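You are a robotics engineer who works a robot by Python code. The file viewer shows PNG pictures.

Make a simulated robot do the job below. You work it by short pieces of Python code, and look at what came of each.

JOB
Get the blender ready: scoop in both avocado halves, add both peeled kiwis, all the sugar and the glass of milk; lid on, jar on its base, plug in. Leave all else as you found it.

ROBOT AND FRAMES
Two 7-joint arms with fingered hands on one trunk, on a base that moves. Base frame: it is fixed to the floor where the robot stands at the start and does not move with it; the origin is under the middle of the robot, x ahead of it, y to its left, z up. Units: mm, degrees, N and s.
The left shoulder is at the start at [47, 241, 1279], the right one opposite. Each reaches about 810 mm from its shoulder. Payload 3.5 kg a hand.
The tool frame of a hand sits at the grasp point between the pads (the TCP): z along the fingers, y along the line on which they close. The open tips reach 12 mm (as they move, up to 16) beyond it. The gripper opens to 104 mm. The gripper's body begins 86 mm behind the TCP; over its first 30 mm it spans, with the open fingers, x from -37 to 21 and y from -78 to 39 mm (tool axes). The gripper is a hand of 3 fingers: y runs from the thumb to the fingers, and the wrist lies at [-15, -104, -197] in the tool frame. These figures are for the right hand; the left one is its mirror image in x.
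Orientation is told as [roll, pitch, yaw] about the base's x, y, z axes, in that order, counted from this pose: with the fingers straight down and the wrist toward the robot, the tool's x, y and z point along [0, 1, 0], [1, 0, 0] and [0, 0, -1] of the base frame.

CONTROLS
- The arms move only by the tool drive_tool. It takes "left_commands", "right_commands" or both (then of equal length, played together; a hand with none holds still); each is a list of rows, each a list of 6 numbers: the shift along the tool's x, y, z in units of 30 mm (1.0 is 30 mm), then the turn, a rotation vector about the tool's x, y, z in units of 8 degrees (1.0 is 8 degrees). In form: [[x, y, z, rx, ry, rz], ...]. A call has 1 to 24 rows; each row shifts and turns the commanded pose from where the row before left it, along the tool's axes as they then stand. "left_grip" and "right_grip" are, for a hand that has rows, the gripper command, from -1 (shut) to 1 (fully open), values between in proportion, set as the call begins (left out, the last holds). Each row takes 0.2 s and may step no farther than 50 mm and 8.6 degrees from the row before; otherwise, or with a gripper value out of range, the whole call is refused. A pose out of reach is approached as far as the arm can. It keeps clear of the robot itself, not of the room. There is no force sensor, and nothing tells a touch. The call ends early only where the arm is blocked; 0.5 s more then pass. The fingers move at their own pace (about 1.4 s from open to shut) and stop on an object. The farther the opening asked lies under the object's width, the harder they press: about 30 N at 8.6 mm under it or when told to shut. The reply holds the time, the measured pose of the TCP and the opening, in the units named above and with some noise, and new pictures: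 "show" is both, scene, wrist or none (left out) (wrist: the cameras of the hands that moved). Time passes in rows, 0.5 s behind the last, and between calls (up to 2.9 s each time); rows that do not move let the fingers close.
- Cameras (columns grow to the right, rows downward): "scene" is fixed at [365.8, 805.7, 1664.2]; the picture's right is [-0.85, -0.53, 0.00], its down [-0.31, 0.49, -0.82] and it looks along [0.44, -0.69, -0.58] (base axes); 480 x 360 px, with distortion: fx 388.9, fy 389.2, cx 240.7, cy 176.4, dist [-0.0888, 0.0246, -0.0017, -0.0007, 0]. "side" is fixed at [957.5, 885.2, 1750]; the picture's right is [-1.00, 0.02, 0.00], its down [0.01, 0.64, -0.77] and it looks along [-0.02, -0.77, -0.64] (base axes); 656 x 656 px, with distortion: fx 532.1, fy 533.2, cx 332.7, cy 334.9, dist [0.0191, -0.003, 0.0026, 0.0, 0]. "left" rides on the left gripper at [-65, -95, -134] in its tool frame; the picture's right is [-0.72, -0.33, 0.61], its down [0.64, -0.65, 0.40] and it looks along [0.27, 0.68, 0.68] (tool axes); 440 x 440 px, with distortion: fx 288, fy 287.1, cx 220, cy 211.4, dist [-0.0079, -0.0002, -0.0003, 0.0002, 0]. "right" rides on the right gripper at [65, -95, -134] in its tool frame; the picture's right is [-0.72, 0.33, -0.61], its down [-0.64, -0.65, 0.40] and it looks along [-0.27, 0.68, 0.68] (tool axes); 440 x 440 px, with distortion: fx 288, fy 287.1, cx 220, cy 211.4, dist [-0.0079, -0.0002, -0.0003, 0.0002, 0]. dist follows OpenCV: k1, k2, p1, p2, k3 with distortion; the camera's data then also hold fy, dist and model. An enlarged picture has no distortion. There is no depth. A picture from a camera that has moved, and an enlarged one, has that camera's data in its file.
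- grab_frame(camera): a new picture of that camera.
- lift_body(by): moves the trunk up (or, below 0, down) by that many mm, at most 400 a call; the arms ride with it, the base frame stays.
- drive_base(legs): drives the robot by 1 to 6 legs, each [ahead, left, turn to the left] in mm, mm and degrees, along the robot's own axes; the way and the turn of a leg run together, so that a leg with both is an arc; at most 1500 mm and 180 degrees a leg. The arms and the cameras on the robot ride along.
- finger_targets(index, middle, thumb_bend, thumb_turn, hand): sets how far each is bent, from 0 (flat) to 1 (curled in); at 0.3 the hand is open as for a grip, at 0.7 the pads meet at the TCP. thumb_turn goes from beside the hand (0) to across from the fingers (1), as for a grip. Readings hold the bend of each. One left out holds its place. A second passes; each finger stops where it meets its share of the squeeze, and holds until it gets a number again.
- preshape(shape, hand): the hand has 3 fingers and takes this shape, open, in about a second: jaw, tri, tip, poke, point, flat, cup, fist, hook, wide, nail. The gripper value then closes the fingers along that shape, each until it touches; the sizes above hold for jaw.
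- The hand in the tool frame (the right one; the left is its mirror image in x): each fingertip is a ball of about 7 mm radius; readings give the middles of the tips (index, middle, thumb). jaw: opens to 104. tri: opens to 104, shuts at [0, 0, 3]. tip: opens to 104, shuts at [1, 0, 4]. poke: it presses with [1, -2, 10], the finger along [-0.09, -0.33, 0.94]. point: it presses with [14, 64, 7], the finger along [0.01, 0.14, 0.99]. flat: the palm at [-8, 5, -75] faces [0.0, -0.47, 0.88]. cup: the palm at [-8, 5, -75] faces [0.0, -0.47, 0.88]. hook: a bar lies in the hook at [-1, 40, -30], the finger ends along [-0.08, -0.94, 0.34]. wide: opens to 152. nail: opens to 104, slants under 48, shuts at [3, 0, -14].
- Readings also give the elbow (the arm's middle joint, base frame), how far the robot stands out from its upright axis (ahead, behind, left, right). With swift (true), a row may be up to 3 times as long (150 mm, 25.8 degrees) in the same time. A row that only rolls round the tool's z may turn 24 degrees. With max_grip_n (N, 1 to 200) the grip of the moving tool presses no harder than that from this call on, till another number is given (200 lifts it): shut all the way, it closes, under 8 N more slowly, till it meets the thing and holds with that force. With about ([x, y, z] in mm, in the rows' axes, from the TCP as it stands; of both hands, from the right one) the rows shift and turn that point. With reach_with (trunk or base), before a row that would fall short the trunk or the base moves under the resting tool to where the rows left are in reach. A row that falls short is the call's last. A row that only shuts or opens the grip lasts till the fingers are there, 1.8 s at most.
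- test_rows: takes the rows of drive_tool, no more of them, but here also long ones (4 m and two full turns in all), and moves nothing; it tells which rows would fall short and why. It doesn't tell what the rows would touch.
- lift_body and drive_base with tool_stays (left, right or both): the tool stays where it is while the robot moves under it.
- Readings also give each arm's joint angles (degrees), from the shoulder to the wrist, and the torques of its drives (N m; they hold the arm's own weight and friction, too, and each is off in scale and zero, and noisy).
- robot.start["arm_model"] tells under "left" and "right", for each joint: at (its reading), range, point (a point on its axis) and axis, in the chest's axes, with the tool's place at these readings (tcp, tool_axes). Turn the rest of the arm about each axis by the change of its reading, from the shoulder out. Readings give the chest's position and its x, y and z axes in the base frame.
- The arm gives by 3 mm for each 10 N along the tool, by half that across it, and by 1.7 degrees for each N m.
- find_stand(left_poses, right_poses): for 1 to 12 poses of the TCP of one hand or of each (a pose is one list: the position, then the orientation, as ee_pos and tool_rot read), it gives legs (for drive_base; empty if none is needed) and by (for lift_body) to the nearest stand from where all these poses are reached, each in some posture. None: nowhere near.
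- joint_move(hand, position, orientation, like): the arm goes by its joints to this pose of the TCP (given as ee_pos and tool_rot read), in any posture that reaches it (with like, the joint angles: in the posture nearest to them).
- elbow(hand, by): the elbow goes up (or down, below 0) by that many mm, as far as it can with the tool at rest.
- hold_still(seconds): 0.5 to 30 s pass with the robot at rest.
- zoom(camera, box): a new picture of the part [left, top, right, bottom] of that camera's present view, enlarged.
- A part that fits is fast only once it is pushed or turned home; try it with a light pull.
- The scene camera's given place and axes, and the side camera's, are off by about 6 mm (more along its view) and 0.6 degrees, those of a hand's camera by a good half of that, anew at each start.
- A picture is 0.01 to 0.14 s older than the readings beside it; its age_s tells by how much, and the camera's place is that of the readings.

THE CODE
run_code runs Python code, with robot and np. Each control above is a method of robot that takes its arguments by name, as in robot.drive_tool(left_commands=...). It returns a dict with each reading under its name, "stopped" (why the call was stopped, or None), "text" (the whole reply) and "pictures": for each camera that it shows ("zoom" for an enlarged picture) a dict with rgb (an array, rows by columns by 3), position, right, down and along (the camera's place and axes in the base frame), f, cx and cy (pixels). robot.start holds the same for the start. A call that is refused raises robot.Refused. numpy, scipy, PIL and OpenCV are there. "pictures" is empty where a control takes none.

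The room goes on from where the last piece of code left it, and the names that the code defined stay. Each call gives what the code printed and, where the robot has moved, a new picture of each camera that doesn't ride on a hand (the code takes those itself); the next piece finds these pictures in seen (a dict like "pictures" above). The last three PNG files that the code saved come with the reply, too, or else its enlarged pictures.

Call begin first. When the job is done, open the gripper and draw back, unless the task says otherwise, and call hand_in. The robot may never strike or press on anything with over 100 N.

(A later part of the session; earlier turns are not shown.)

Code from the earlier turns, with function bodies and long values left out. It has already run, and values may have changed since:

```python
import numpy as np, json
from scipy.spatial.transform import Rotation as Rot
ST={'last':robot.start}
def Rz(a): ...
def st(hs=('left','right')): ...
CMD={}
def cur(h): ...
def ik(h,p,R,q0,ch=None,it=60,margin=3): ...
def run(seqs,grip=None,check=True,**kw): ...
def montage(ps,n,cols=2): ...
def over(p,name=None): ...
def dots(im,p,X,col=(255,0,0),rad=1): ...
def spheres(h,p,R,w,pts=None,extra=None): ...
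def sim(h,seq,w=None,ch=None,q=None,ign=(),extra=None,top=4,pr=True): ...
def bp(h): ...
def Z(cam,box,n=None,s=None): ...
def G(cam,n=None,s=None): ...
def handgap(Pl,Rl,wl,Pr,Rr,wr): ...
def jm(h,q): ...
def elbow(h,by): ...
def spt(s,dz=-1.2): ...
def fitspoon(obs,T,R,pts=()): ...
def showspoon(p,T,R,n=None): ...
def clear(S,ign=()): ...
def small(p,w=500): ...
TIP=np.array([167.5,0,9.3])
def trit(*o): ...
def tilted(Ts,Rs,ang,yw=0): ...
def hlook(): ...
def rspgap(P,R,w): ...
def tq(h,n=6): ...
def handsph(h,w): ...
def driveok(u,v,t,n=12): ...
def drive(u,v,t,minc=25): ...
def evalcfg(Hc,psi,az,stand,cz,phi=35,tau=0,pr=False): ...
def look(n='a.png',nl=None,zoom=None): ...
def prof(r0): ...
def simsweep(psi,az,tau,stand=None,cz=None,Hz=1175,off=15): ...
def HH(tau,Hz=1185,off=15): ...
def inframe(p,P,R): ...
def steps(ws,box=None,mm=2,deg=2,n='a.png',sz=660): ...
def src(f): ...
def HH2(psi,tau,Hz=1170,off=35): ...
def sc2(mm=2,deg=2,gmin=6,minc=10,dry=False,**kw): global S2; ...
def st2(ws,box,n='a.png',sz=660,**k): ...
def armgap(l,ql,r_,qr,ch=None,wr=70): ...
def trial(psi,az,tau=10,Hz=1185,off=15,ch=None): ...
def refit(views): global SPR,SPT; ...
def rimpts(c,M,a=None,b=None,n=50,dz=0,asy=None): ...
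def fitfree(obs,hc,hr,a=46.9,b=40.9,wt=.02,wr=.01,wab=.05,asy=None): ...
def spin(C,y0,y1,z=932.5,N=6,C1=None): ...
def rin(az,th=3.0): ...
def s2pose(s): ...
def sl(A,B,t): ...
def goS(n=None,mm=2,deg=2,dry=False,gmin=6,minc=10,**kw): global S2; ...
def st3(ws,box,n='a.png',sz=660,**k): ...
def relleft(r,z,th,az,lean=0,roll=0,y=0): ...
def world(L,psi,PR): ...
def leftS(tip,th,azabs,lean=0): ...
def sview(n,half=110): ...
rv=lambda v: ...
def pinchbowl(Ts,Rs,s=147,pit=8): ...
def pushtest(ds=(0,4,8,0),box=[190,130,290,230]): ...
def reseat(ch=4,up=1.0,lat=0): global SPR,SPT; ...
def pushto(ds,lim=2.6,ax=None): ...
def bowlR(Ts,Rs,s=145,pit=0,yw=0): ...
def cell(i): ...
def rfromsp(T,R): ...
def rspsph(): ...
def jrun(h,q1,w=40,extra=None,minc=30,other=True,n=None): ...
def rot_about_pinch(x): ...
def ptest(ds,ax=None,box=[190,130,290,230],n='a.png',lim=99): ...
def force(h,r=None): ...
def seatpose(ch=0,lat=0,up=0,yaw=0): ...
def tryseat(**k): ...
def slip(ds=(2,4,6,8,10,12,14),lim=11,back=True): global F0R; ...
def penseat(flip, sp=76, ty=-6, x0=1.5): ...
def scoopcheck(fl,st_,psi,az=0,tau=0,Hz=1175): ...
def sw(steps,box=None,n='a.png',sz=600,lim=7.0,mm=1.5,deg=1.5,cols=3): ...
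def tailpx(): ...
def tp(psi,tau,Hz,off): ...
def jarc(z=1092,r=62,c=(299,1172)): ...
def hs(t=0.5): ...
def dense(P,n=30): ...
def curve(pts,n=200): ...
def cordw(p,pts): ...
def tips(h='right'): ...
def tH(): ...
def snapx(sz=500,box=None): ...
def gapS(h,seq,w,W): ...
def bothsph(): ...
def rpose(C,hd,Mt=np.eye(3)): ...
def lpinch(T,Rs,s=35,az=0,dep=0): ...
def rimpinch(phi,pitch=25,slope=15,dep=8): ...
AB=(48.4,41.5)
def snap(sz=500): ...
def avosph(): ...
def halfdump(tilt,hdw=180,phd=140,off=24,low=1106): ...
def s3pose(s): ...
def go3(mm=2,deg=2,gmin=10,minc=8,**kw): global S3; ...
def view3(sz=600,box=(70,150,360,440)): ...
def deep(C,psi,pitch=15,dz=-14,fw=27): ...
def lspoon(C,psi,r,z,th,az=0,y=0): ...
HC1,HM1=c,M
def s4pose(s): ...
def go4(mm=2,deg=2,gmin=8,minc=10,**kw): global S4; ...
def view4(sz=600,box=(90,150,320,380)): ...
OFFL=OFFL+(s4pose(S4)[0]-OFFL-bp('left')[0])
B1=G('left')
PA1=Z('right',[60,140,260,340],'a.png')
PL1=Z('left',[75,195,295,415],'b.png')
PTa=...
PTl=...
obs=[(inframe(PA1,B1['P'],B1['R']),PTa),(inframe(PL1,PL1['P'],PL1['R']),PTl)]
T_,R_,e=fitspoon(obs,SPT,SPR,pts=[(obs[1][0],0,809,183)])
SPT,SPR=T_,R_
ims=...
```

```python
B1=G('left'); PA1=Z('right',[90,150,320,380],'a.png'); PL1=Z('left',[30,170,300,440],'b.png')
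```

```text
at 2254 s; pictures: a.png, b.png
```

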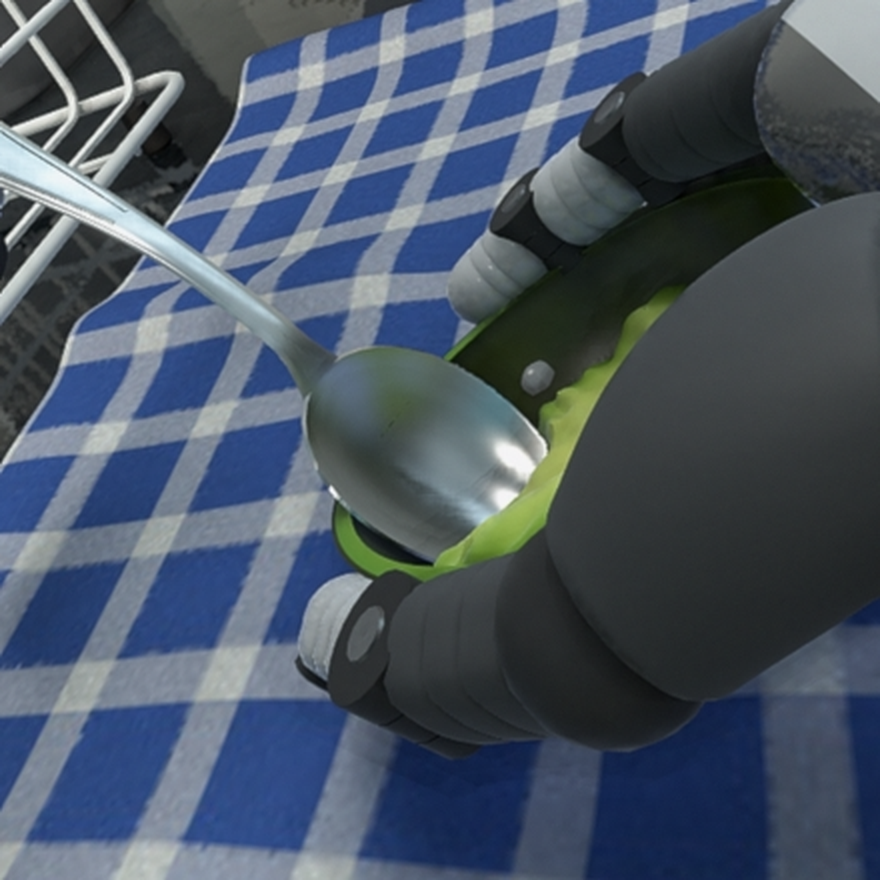

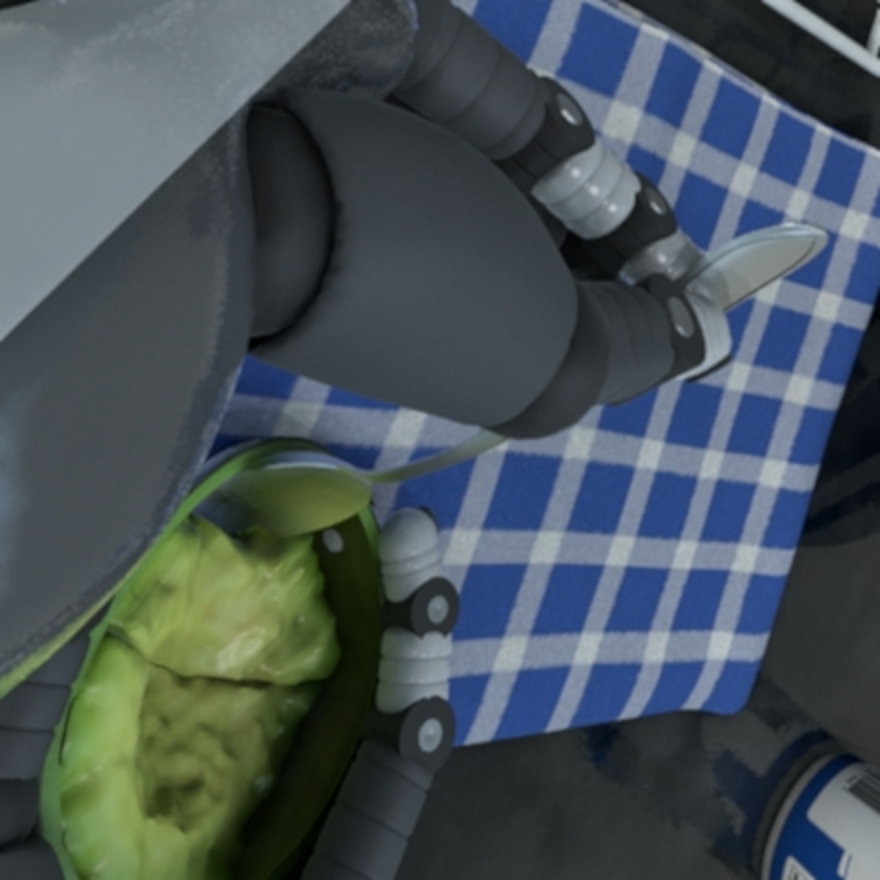

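```python
PRa=np.array([(332,510),(336,540),(352,566),(445,355),(475,322),(550,268),(650,205),(720,180),(780,176)],float)
PRl=np.array([(180,505),(215,467),(250,445),(290,437),(320,445),(372,505),(385,560),(384,620),(374,700),(345,775),(310,850),(130,570),(90,640)],float)
c,M,ab=fitfree([(PA1,PRa),(PL1,PRl)],HC1,HM1,48.4,41.5,wt=.01,wr=.01,wab=3)
PTa=np.array([(345,352),(385,345),(430,353),(480,380),(525,415),(545,440),(308,420),(318,470),(350,515),(395,545),(430,562),(290,372),(250,328),(190,283),(100,232),(20,195),(310,337),(260,298),(190,246),(100,185),(20,137)],float)
PTl=np.array([(370,490),(350,518),(310,533),(260,463),(320,462),(400,468),(450,448),(480,433),(420,475),(470,456),(720,250),(760,230),(800,224),(800,265),(765,286),(735,305)],float)
T_,R_,e=fitspoon([(PA1,PTa),(PL1,PTl)],B1['P']+B1['R']@SPT,B1['R']@SPR,pts=[(PL1,0,826,236)])
print(e,'tip in H',M.T@(T_+R_@TIP-c),'axes',(M.T@R_).round(2).T,'in hand',B1['R'].T@(T_-B1['P']),B1['R'].T@(T_+R_@TIP-B1['P']))
print([ (M.T@(T_+R_@spt(s)-c)).round(1) for s in (100,110,120,130,140,150,160)])
im=showspoon(PA1,T_,R_); dots(im,PA1,rimpts(c,M,*AB),(0,0,255),2); im2=showspoon(PL1,T_,R_); dots(im2,PL1,rimpts(c,M,*AB),(0,0,255),2); montage([small(im,700),small(im2,700)],'a.png')
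```

```text
c [ 179.7 1395.9  940.5] head 83.0 n [0.2 0.3 0.9] ab 48.4 39.5 dx [-3.9  2.5  3.4  5.3 19.8 -0.8] rms 0.97
0.5482436774472003 tip in H [ 23.2  -0.  -30.6] axes [[-0.4  0.  -0.9]
 [-0.2 -1.   0.1]
 [-0.9  0.2  0.4]] in hand [-32.7  -2.8   9.1] [131.5  26.4  -9.5]
[array([45.1, -0.6, 33.5]), array([42.7, -0.8, 23.6]), array([42.3, -1.4, 12.9]), array([38.7, -1.2,  3.6]), array([34.7, -0.9, -5.6]), array([ 30.5,  -0.6, -14.7]), array([ 26.6,  -0.3, -23.9])]
at 2254 s; pictures: a.png
```

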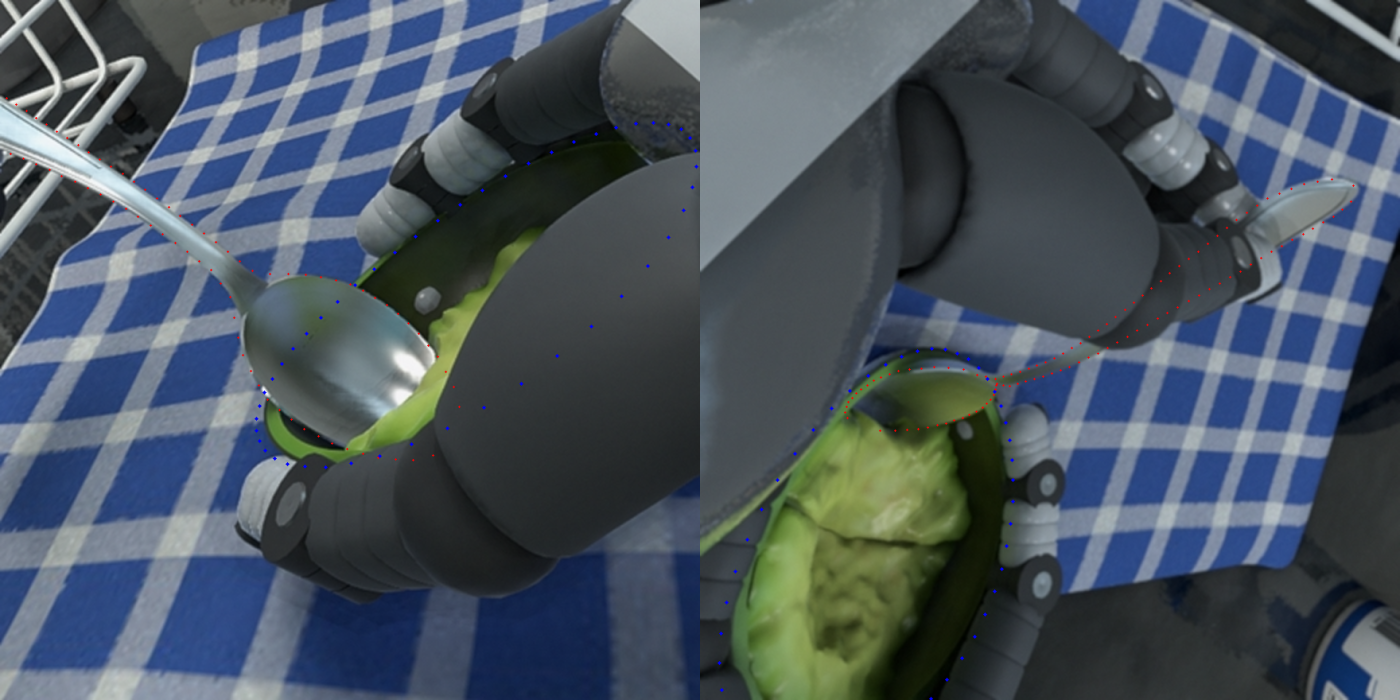

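```python
HC0,HM0=HC1.copy(),HM1.copy(); HC1,HM1=c,M; SPT0,SPR0=SPT.copy(),SPR.copy()
Tw,Rw=T_,R_; SPT,SPR=B1['R'].T@(T_-B1['P']),B1['R'].T@R_
FUL=Tw+Rw@spt(132)-Rw[:,2]*7; AXL=Rw[:,1].copy()
def lever(deg,ax=0.,n=None):
    global Rw
    P,R=cur('left'); n=n or max(1,int(np.ceil(abs(deg)/1.5)),int(np.ceil(abs(ax)/1.5))); L=[]
    for i in range(1,n+1):
        Q=Rot.from_rotvec(AXL*np.radians(deg*i/n)).as_matrix(); L.append((FUL+Q@(P-FUL)+Q@Rw[:,0]*ax*i/n,Q@R))
    e1,b1,q=sim('left',L,w=0,pr=False); print('lever',deg,ax,b1[:2],round(e1,1),round(jm('left',q)))
    if b1[0][1][0]<6 or e1>2: raise RuntimeError('close')
    run({'left':L}); Rw=Q@Rw
Q=Rot.from_rotvec(AXL*0.1).as_matrix(); print('dz of handle',(FUL+Q@(cur('left')[0]-FUL)-cur('left')[0]))
sg=-1 if (Q@(cur('left')[0]-FUL)-(cur('left')[0]-FUL))[2]>0 else 1; AXL*=sg
ims=[]
for d,ax in ((3,-3),(6,0),(6,0)):
    lever(d,ax); ims+=list(view4(600))
montage(ims[0::2]+ims[1::2],'a.png',3)
```

```text
dz of handle [-2.5 -7.1  5.5]
lever 3 -3 [('rack1', (32, 1, 0)), ('rack0', (34, 1, 0))] 0.2 15
tip [ 19.8   1.6 -29.9] FL [ 5.5 -6.4 -0.2] FR [ 0.6 -1.  -3.9] [[4.9, 32.2, 4.3], [-11.8, 25.8, 4.4], [1.1, -33.9, 2.0]]
lever 6 0 [('rack1', (27, 3, 0)), ('rack0', (30, 3, 0))] 0.1 10
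tip [ 16.9   4.1 -28.7] FL [ 1.6 -7.6  1.3] FR [ 0.1 -0.8 -3.4] [[5.6, 31.0, 4.4], [-11.9, 25.2, 6.5], [1.5, -32.9, 2.8]]
lever 6 0 [('rack1', (22, 3, 0)), ('rack0', (26, 3, 0))] 0.1 4
tip [ 13.4   5.1 -25.8] FL [ 0.4 -6.8  0.5] FR [ 1.7 -2.3 -3.1] [[5.6, 31.0, 4.4], [-11.9, 25.2, 6.5], [2.7, -32.8, 3.6]]
at 2258 s; pictures: scene, side, a.png
```

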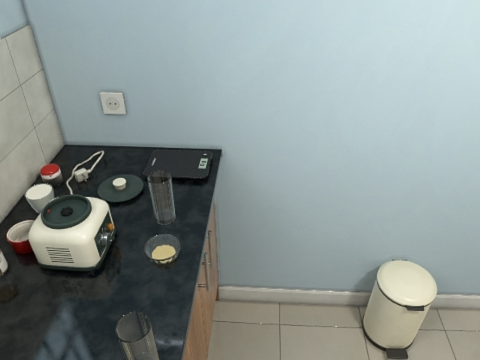

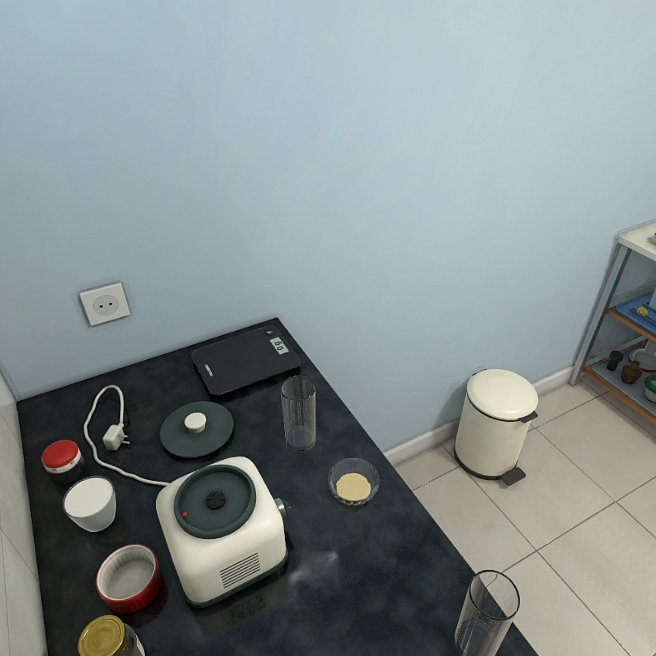

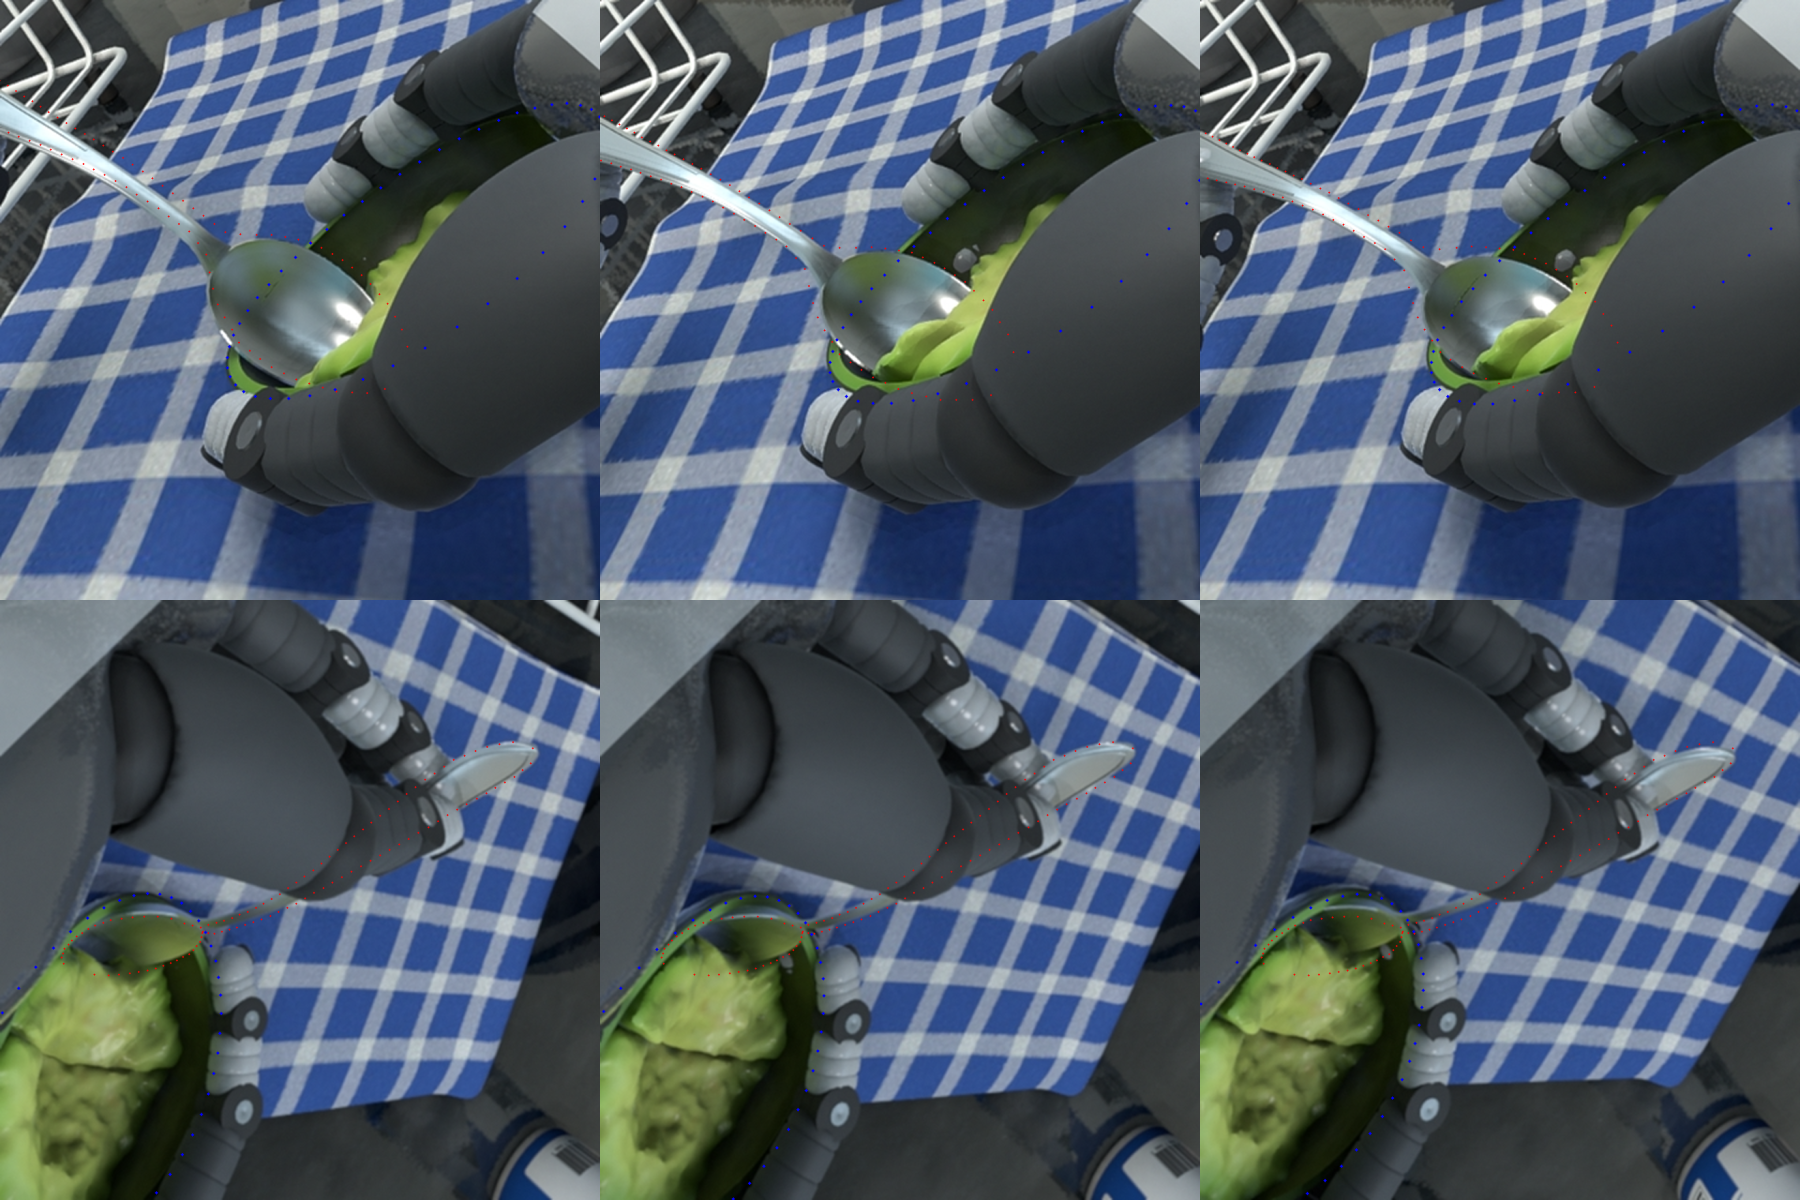

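```python
P0=bp('left')[0]; CL=cur('left'); elbow('left',70); CMD['left']=CL; st(['left']); print(bp('left')[0]-P0)
b=G('left'); T,R=b['P']+b['R']@SPT,b['R']@SPR; Rh=HM1.T@R; print('tip',HM1.T@(T+R@TIP-HC1),Rh.round(2).T,'th',np.degrees(np.arccos(-Rh[2,0])),'az',np.degrees(np.arctan2(-Rh[1,0],-Rh[0,0])))
a=G('right'); HT,HRt=a['R'].T@(HC1-a['P']),a['R'].T@HM1; print(tH(),cur('left')[0]-b['P'],cur('right')[0]-a['P'])
CC=HC1+HM1@[-4,0,14]; axR=Rz(82)@[0,1.,0]
for d in (7,11,14):
    Q=Rot.from_rotvec(-axR*np.radians(d)).as_matrix(); Cb=HC1+HM1@[0,0,-33]; P,R=cur('right'); Pn=CC+Q@(P-CC)+Rz(82)@[-48*np.radians(d),0,0]*0
    q,e,ea,pts=ik('right',Pn,Q@R,ST['last']['right_joint angles']); S=spheres('right',Pn,Q@R,55,pts); cl=clear(S); print(d,Pn,cl['counter'],round(jm('right',q)),(Q@HM1)[:,2].round(2),(S[33:41,2]-S[33:41,3]).round())
```

```text
t 2261.5 base [-304.8 1424.3    0.2] chest [-293.  1427.6 1360.2] trunk [-454.0, 300.0]
left [ 212.7 1510.5  981.7] rpy [-71.1  68.1  96.1] w 0.0 jaw q [ 22.5  13.4 -53.2  96.5 161.9  72.4  34.6] elb [-154.3 1717.4 1086.8]
[ 1.1 -0.5 -0.1]
tip [ 13.4   3.7 -26. ] [[-0.6  0.1 -0.8]
 [-0.2 -1.   0.1]
 [-0.8  0.2  0.6]] th 37.83770619051409 az -8.542530810981821
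[array([ 32.4, -30.2,   7.9]), array([ 34.2, -27.8, -10.5]), array([36.5, 31.5, -5.7])] [0.7 0.6 0.2] [-0.5  0.4  1.2]
7 [ 183.2 1427.4  933.7] (np.float64(14.166932541879827), np.int64(19)) 45 [0.2 0.2 1. ] [ 927.  926.  925.  918.  924.  921. 1016.  986.]
11 [ 183.4 1428.8  935.9] (np.float64(9.901014571108703), np.int64(36)) 45 [0.2 0.1 1. ] [ 923.  921.  919.  911.  915.  910. 1010.  979.]
14 [ 183.5 1429.7  937.7] (np.float64(4.535025636752039), np.int64(36)) 45 [0.2 0.  1. ] [ 920.  918.  915.  906.  908.  902. 1005.  975.]
at 2262 s; pictures: scene, side
```

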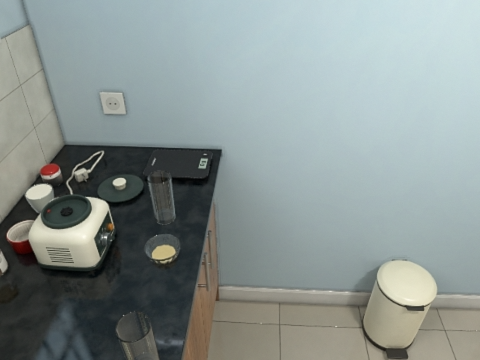

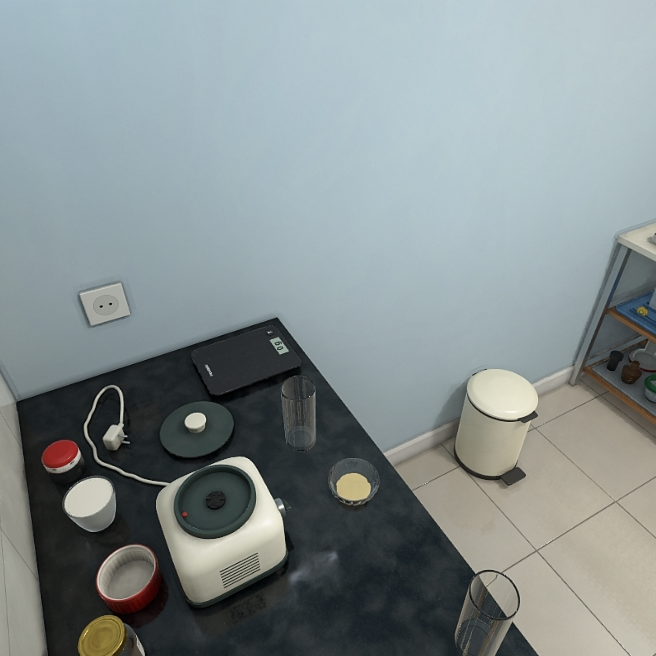

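```python
CL=cur('left'); elbow('left',-35); CMD['left']=CL; st(['left'])
b=G('left'); T,R=b['P']+b['R']@SPT,b['R']@SPR; tipH=HM1.T@(T+R@TIP-HC1); Rw=R
Pl0,Rl0=cur('left'); Pr0,Rr0=cur('right'); tp_=SPT+SPR@TIP; L=[];Rq=[]; tw0=Pl0+Rl0@tp_
for d in np.linspace(1.5,12,8):
    Q=Rot.from_rotvec(-axR*np.radians(d)).as_matrix(); sh=Rz(82)@[-46*np.radians(d),0,0]; f=lambda X:CC+Q@(X-CC)+sh
    Rq.append((f(Pr0),Q@Rr0)); tw=f(tw0)+(Q@HM1)@np.array([-5,0,1.])*d/12; L.append((tw-Rl0@tp_,Rl0))
sim('left',L,w=0); sim('right',Rq,w=55); print(min(handgap(*l,0,*r,55)[0] for l,r in zip(L,Rq)))
run({'left':L,'right':Rq}); HC1,HM1=f(HC1),Q@HM1
montage(view4(750),'a.png'); st(['left'])
```

```text
t 2265.1 base [-304.8 1424.3    0.2] chest [-293.4 1427.3 1360.5] trunk [-454.0, 300.0]
left [ 212.5 1510.2  981.9] rpy [-70.9  68.2  96.1] w 0.0 jaw q [ 11.8   2.8 -37.1  96.5 154.4  66.3  18.4] elb [-200.2 1663.  1065.7]
left ikerr 0.0 q [ 12.3   1.9 -37.4  96.2 154.   67.1  18.4] elb [-198.6 1660.8 1066.6] [('rack1', (23, 0, 0)), ('rack0', (26, 0, 0)), ('counter', (36, 0, 13)), ('rack2', (41, 0, 2))]
right ikerr 0.3 q [ 26.3  23.2 -64.5  68.5  49.6  18.3  72.2] elb [-142.8 1092.5 1102.6] [('counter', (8, 7, 36)), ('board4', (70, 7, 36)), ('jhandle', (74, 7, 10)), ('board3', (91, 7, 36))]
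69.7
tip [  9.2   4.1 -24.4] FL [ 1.1 -9.5  2.4] FR [ 1.6 -2.7 -4.4] [[6.9, 28.8, 3.1], [-11.5, 23.9, 6.3], [2.7, -31.3, 3.1]]
t 2267.2 base [-304.8 1424.3    0.2] chest [-293.2 1427.5 1360.4] trunk [-454.0, 300.0]
left [ 211.9 1505.   986.3] rpy [-71.   68.2  96.1] w 0.0 jaw q [ 12.    2.1 -37.5  96.6 153.8  67.1  18.5] elb [-198.3 1658.2 1064.9]
at 2267 s; pictures: scene, side, a.png
```

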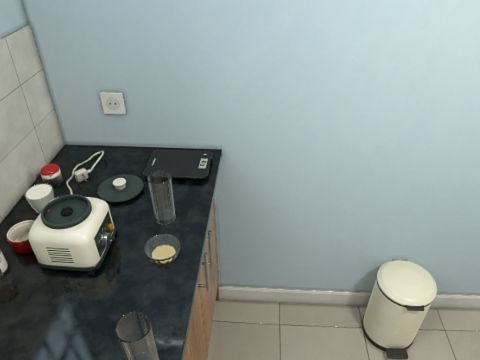

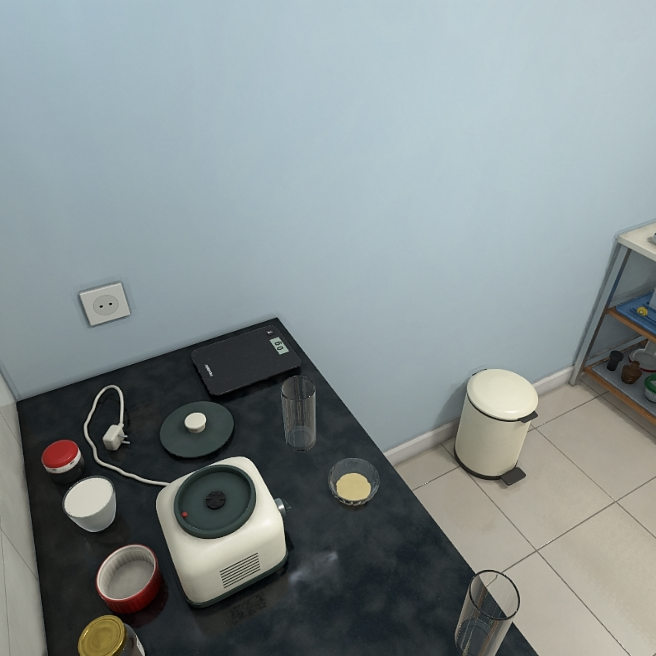

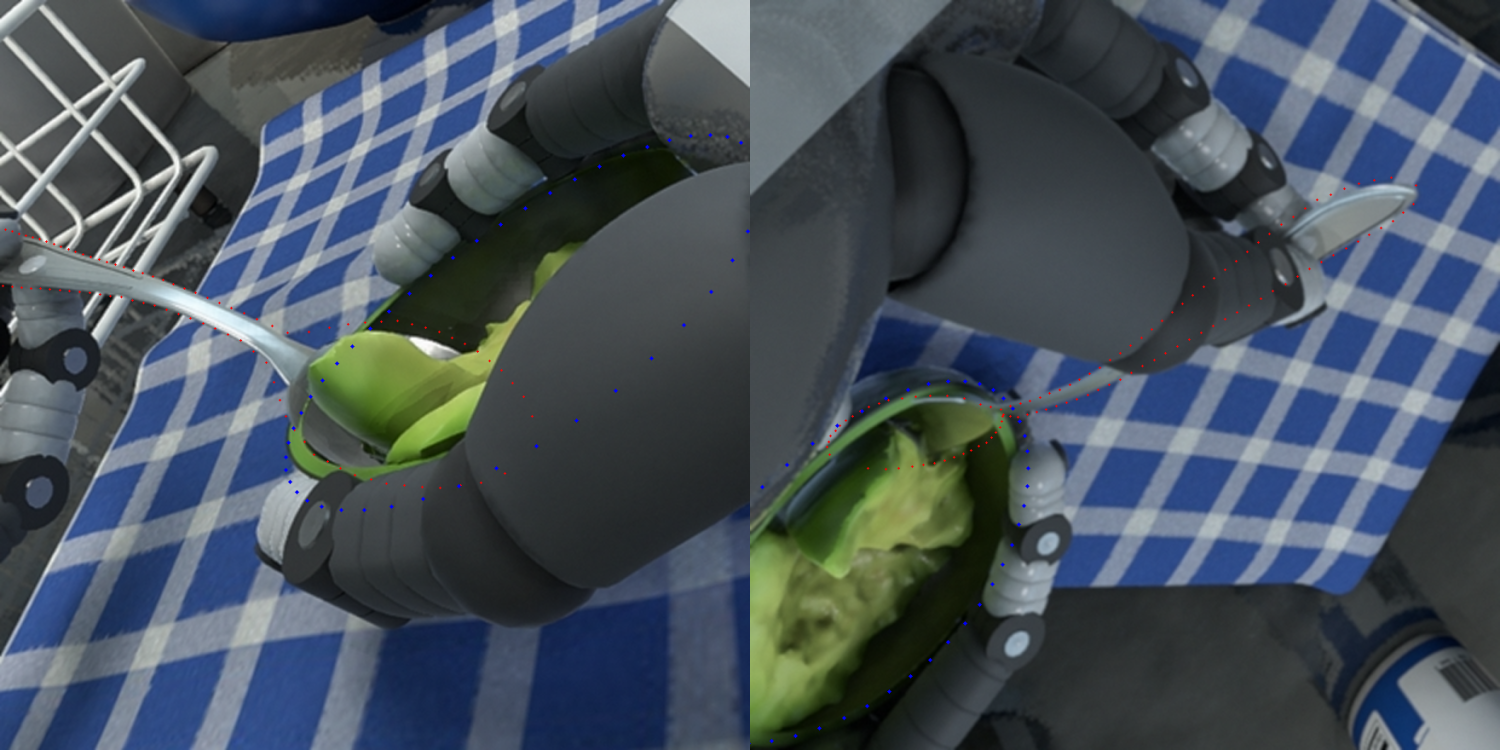

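```python
def tipto(X,dth=0,mm=1.5):
    b=G('left'); Pl0,Rl0=cur('left'); tp_=SPT+SPR@TIP; t0=Pl0+Rl0@tp_; t1=HC1+HM1@np.array(X,float)+OFFL
    n=int(max(1,np.ceil(np.linalg.norm(t1-t0)/mm),np.ceil(abs(dth)/1.5))); L=[]
    for i in range(1,n+1):
        Q=Rot.from_rotvec(axR*np.radians(dth*i/n)).as_matrix(); L.append((t0+(t1-t0)*i/n-Q@Rl0@tp_,Q@Rl0))
    e1,b1,q=sim('left',L,w=0,pr=False); print(X,dth,b1[:2],round(e1,1),round(jm('left',q)))
    if b1[0][1][0]<6 or e1>2: raise RuntimeError('close')
    run({'left':L})
OFFL=cur('left')[0]-bp('left')[0]; print(OFFL); F0L=force('left'); F0R=force('right'); ims=[]
for X,d in (((3,3,-28),2),((-4,2,-30),2),((-11,1,-30.5),2)):
    tipto(X,d); ims+=list(view4(600))
montage(ims[0::2]+ims[1::2],'a.png',3)
```

```text
[ 0.7 -0.3 -0.3]
(3, 3, -28) 2 [('rack1', (29, 0, 0)), ('rack0', (32, 0, 0))] 0.0 9
tip [  4.7   2.7 -29.6] FL [ 2.  -2.1  1.4] FR [-3.   1.  -0.7] [[7.4, 29.8, 3.0], [-11.5, 23.9, 6.3], [1.4, -30.8, 2.7]]
(-4, 2, -30) 2 [('counter', (26, 4, 13)), ('rack1', (34, 0, 0))] 0.0 8
tip [ -2.8   1.2 -30.7] FL [3.9 1.1 0.5] FR [-4.4  1.8 -1.6] [[7.4, 29.8, 3.0], [-11.5, 23.9, 6.3], [1.4, -30.8, 2.7]]
(-11, 1, -30.5) 2 [('counter', (22, 4, 13)), ('rack1', (39, 0, 0))] 0.1 7
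  dev left [0.4 3.5 0.1] 0.3
tip [ -8.8  -0.1 -30.7] FL [ 5.2  2.2 -0.1] FR [-4.8  0.6 -2.3] [[7.4, 29.8, 3.0], [-11.5, 23.9, 6.3], [1.4, -30.8, 2.7]]
at 2271 s; pictures: scene, side, a.png
```

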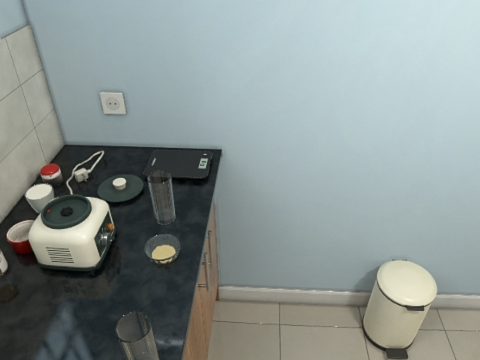

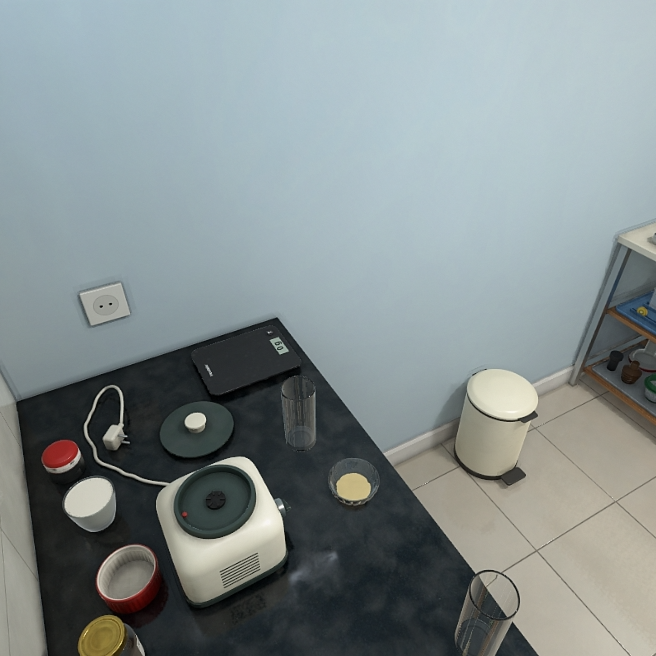

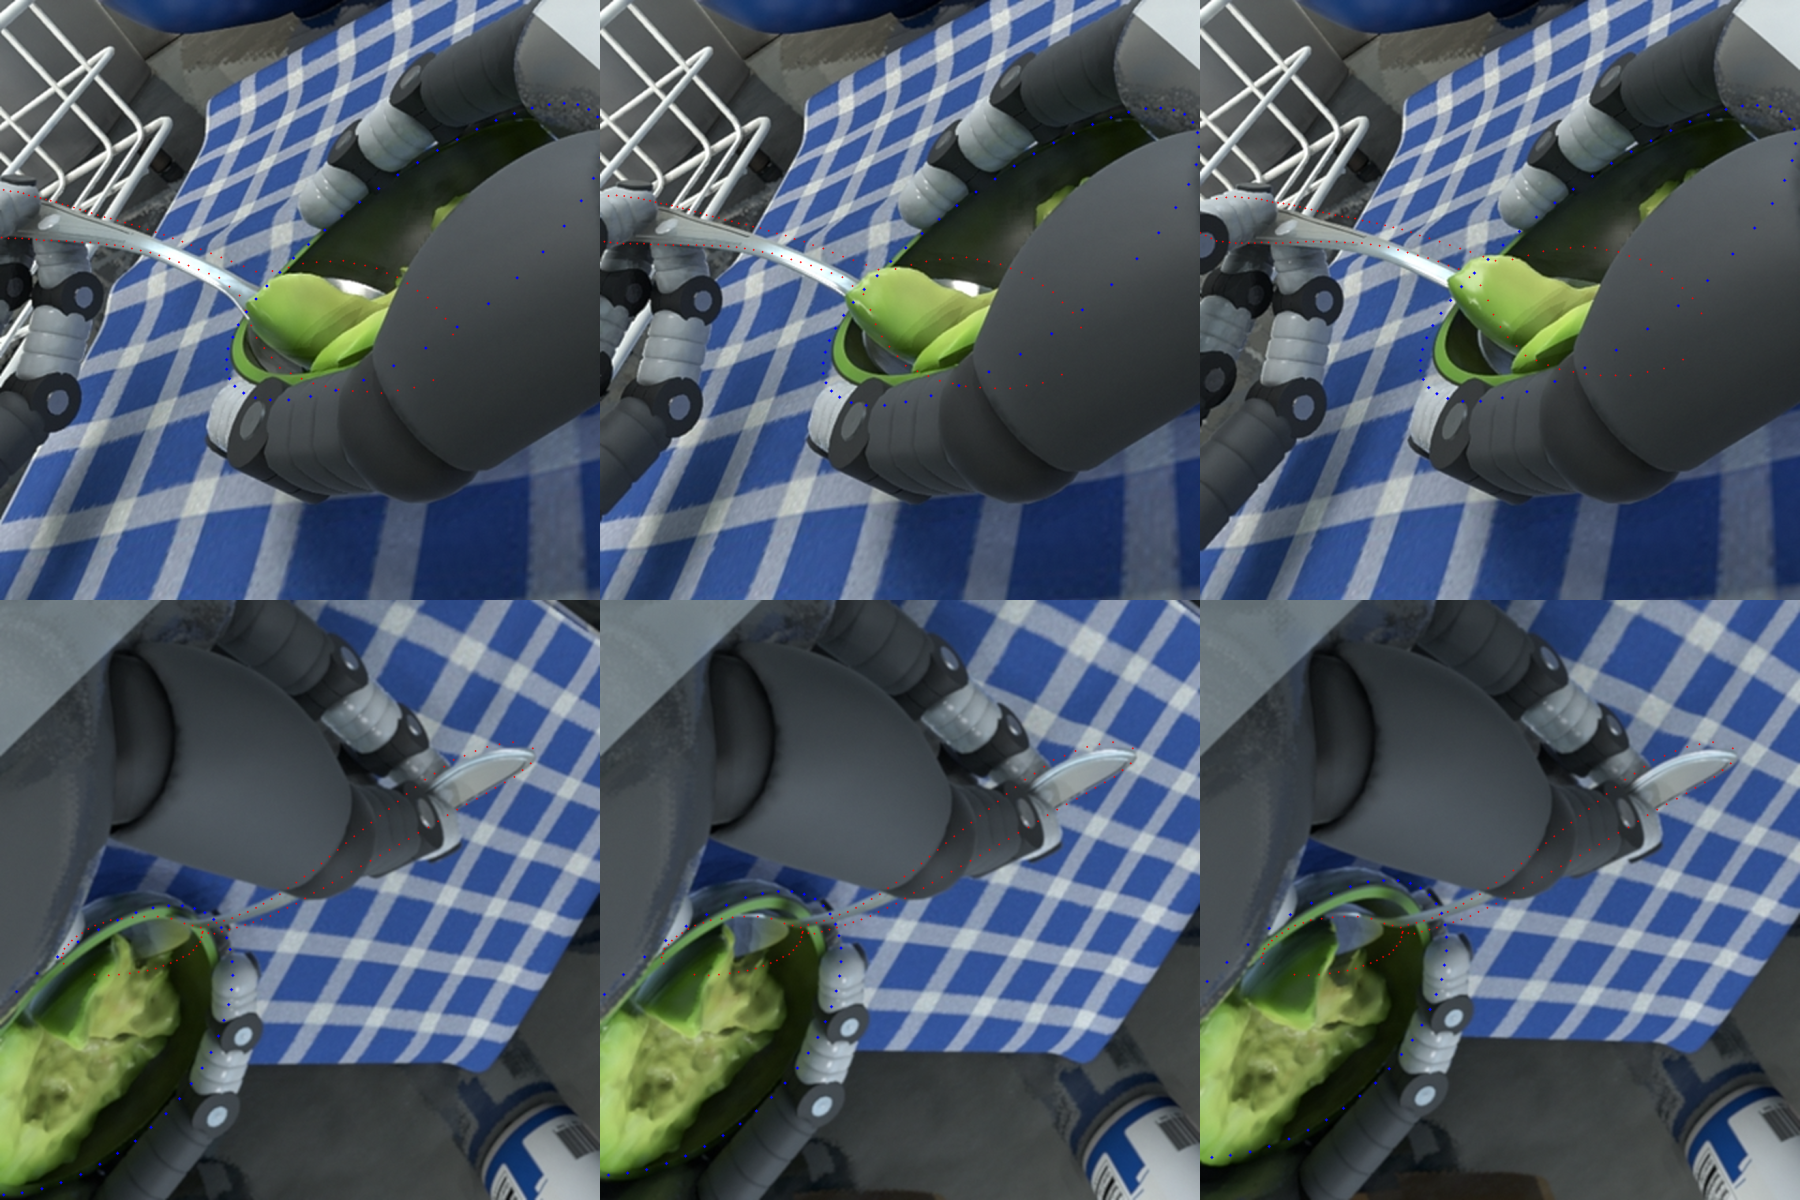

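```python
ims=[]
for X,d in (((-17,0,-29.5),2),((-23,0,-27),3),((-26,0,-23),3)):
    tipto(X,d); ims+=list(view4(600))
montage(ims[0::2]+ims[1::2],'a.png',3)
```

```text
(-17, 0, -29.5) 2 [('counter', (19, 4, 13)), ('rack1', (44, 0, 0))] 0.0 6
tip [-17.1   0.6 -29.5] FL [ 1.3 -0.2  0.7] FR [-2.3  1.3  0. ] [[7.4, 29.8, 3.0], [-11.5, 23.9, 6.3], [1.4, -30.8, 2.7]]
(-23, 0, -27) 3 [('counter', (16, 4, 13)), ('rack0', (46, 4, 39))] 0.0 4
tip [-21.7  -0.3 -28.3] FL [4.1 1.4 0. ] FR [-3.7  0.6 -1.4] [[7.4, 29.8, 3.0], [-12.9, 22.3, 5.9], [1.4, -30.8, 2.7]]
(-26, 0, -23) 3 [('counter', (14, 3, 13)), ('rack0', (39, 3, 39))] 0.1 3
tip [-24.1  -0.8 -22.7] FL [ 4.5 -0.3  0.4] FR [-5.2  2.1 -1.5] [[5.2, 28.2, 2.6], [-12.9, 22.3, 5.9], [1.4, -30.8, 2.7]]
at 2276 s; pictures: scene, side, a.png
```

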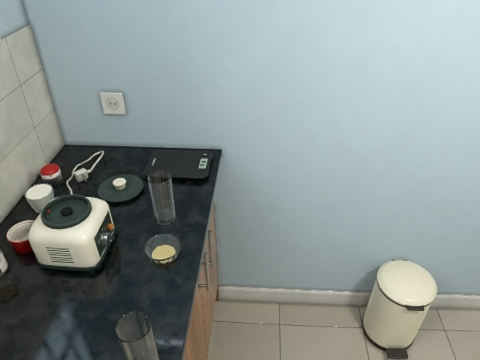

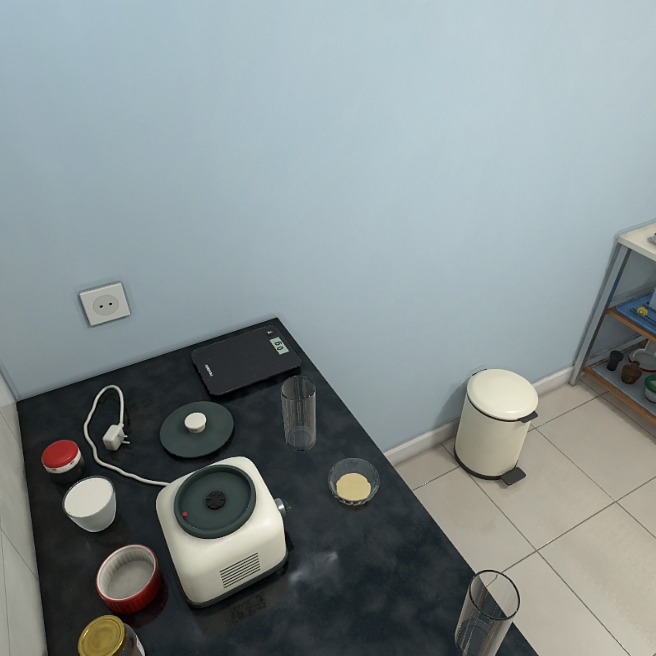

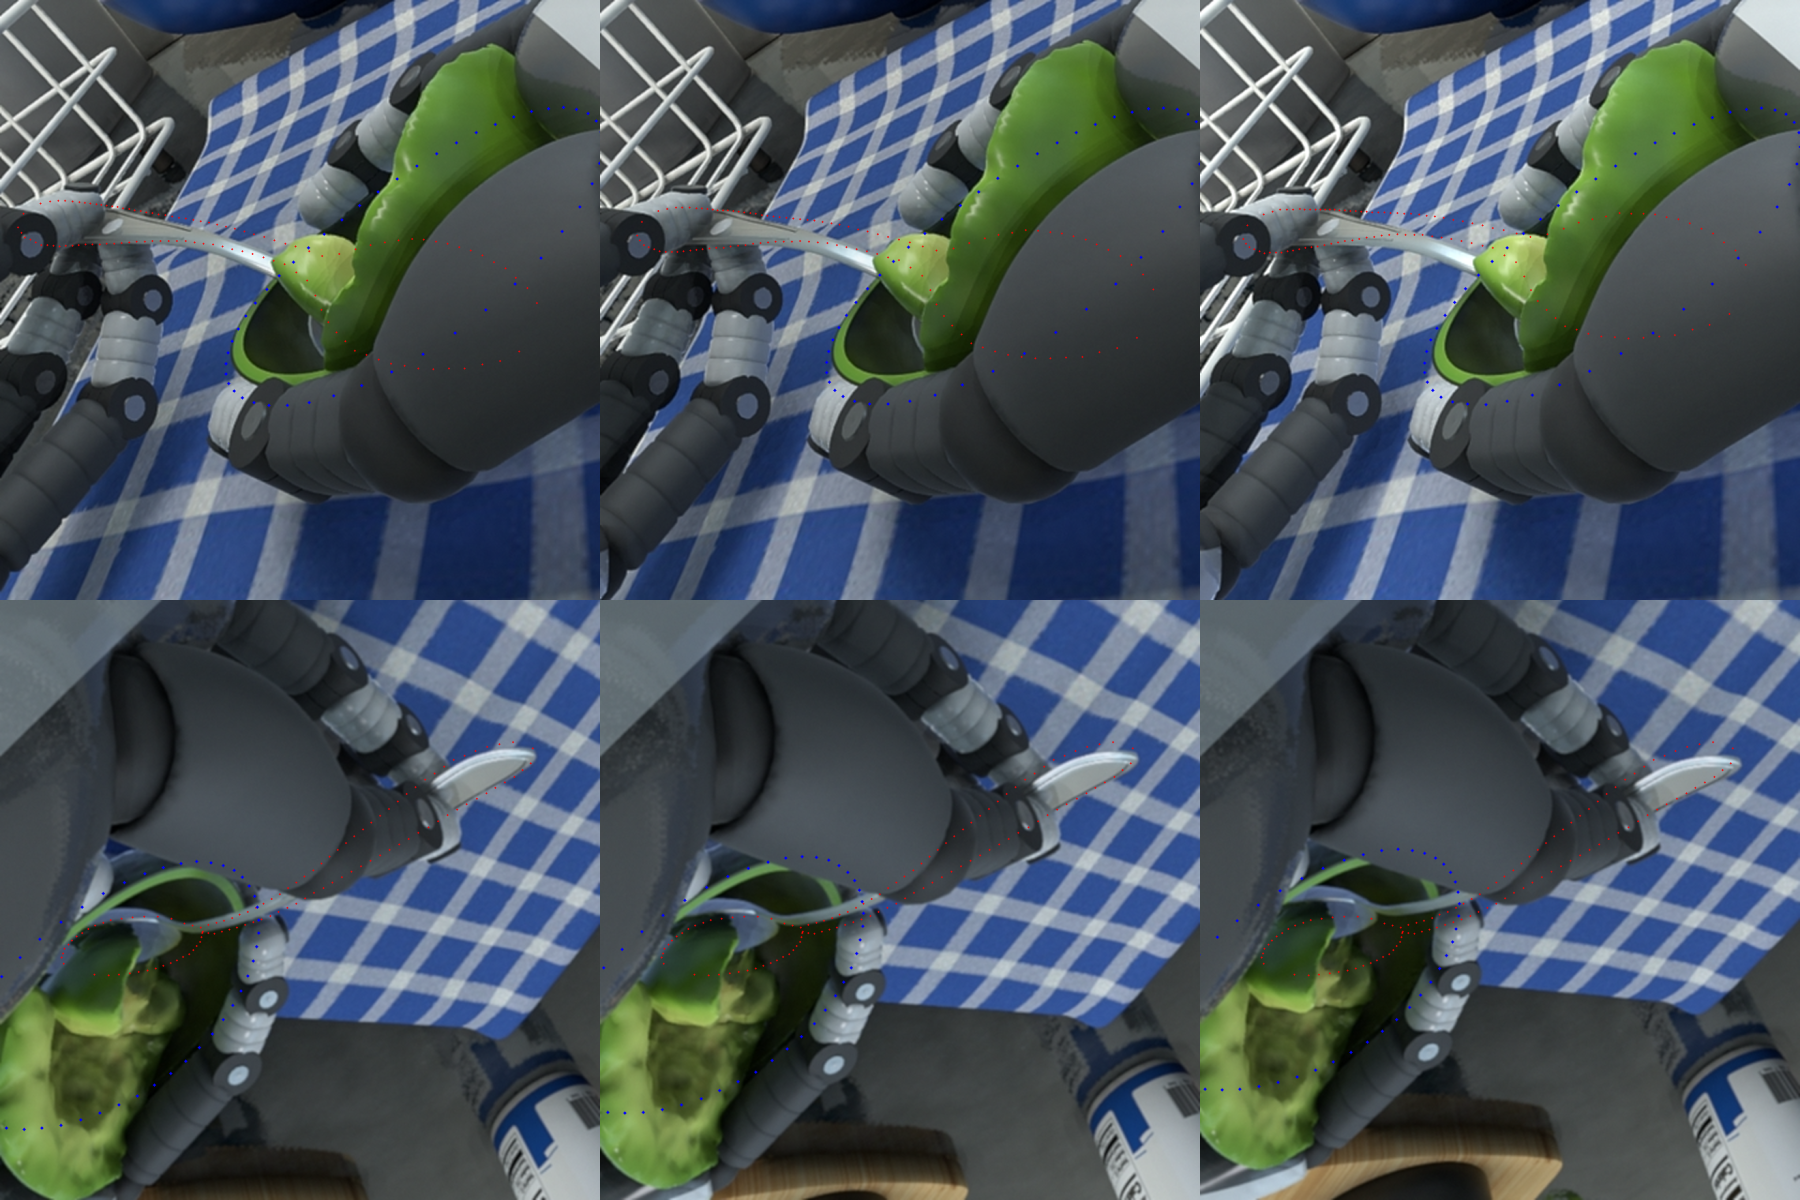

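```python
ims=[]
for X,d in (((-14,0,-30),-6),((0,1,-30),-5),((12,2,-26),-5)):
    tipto(X,d,mm=2); hs(0.5); ims+=[small(over(Z('right',[90,100,390,400])),600),small(over(Z('left',[0,200,240,440])),600)]
montage(ims[0::2]+ims[1::2],'a.png',3)
```

```text
(-14, 0, -30) -6 [('counter', (15, 0, 13)), ('rack0', (41, 0, 39))] 0.0 7
(0, 1, -30) -5 [('counter', (20, 0, 13)), ('rack1', (35, 7, 0))] 0.0 9
(12, 2, -26) -5 [('rack1', (27, 6, 0)), ('counter', (30, 0, 13))] 0.0 12
at 2286 s; pictures: scene, side, a.png
```

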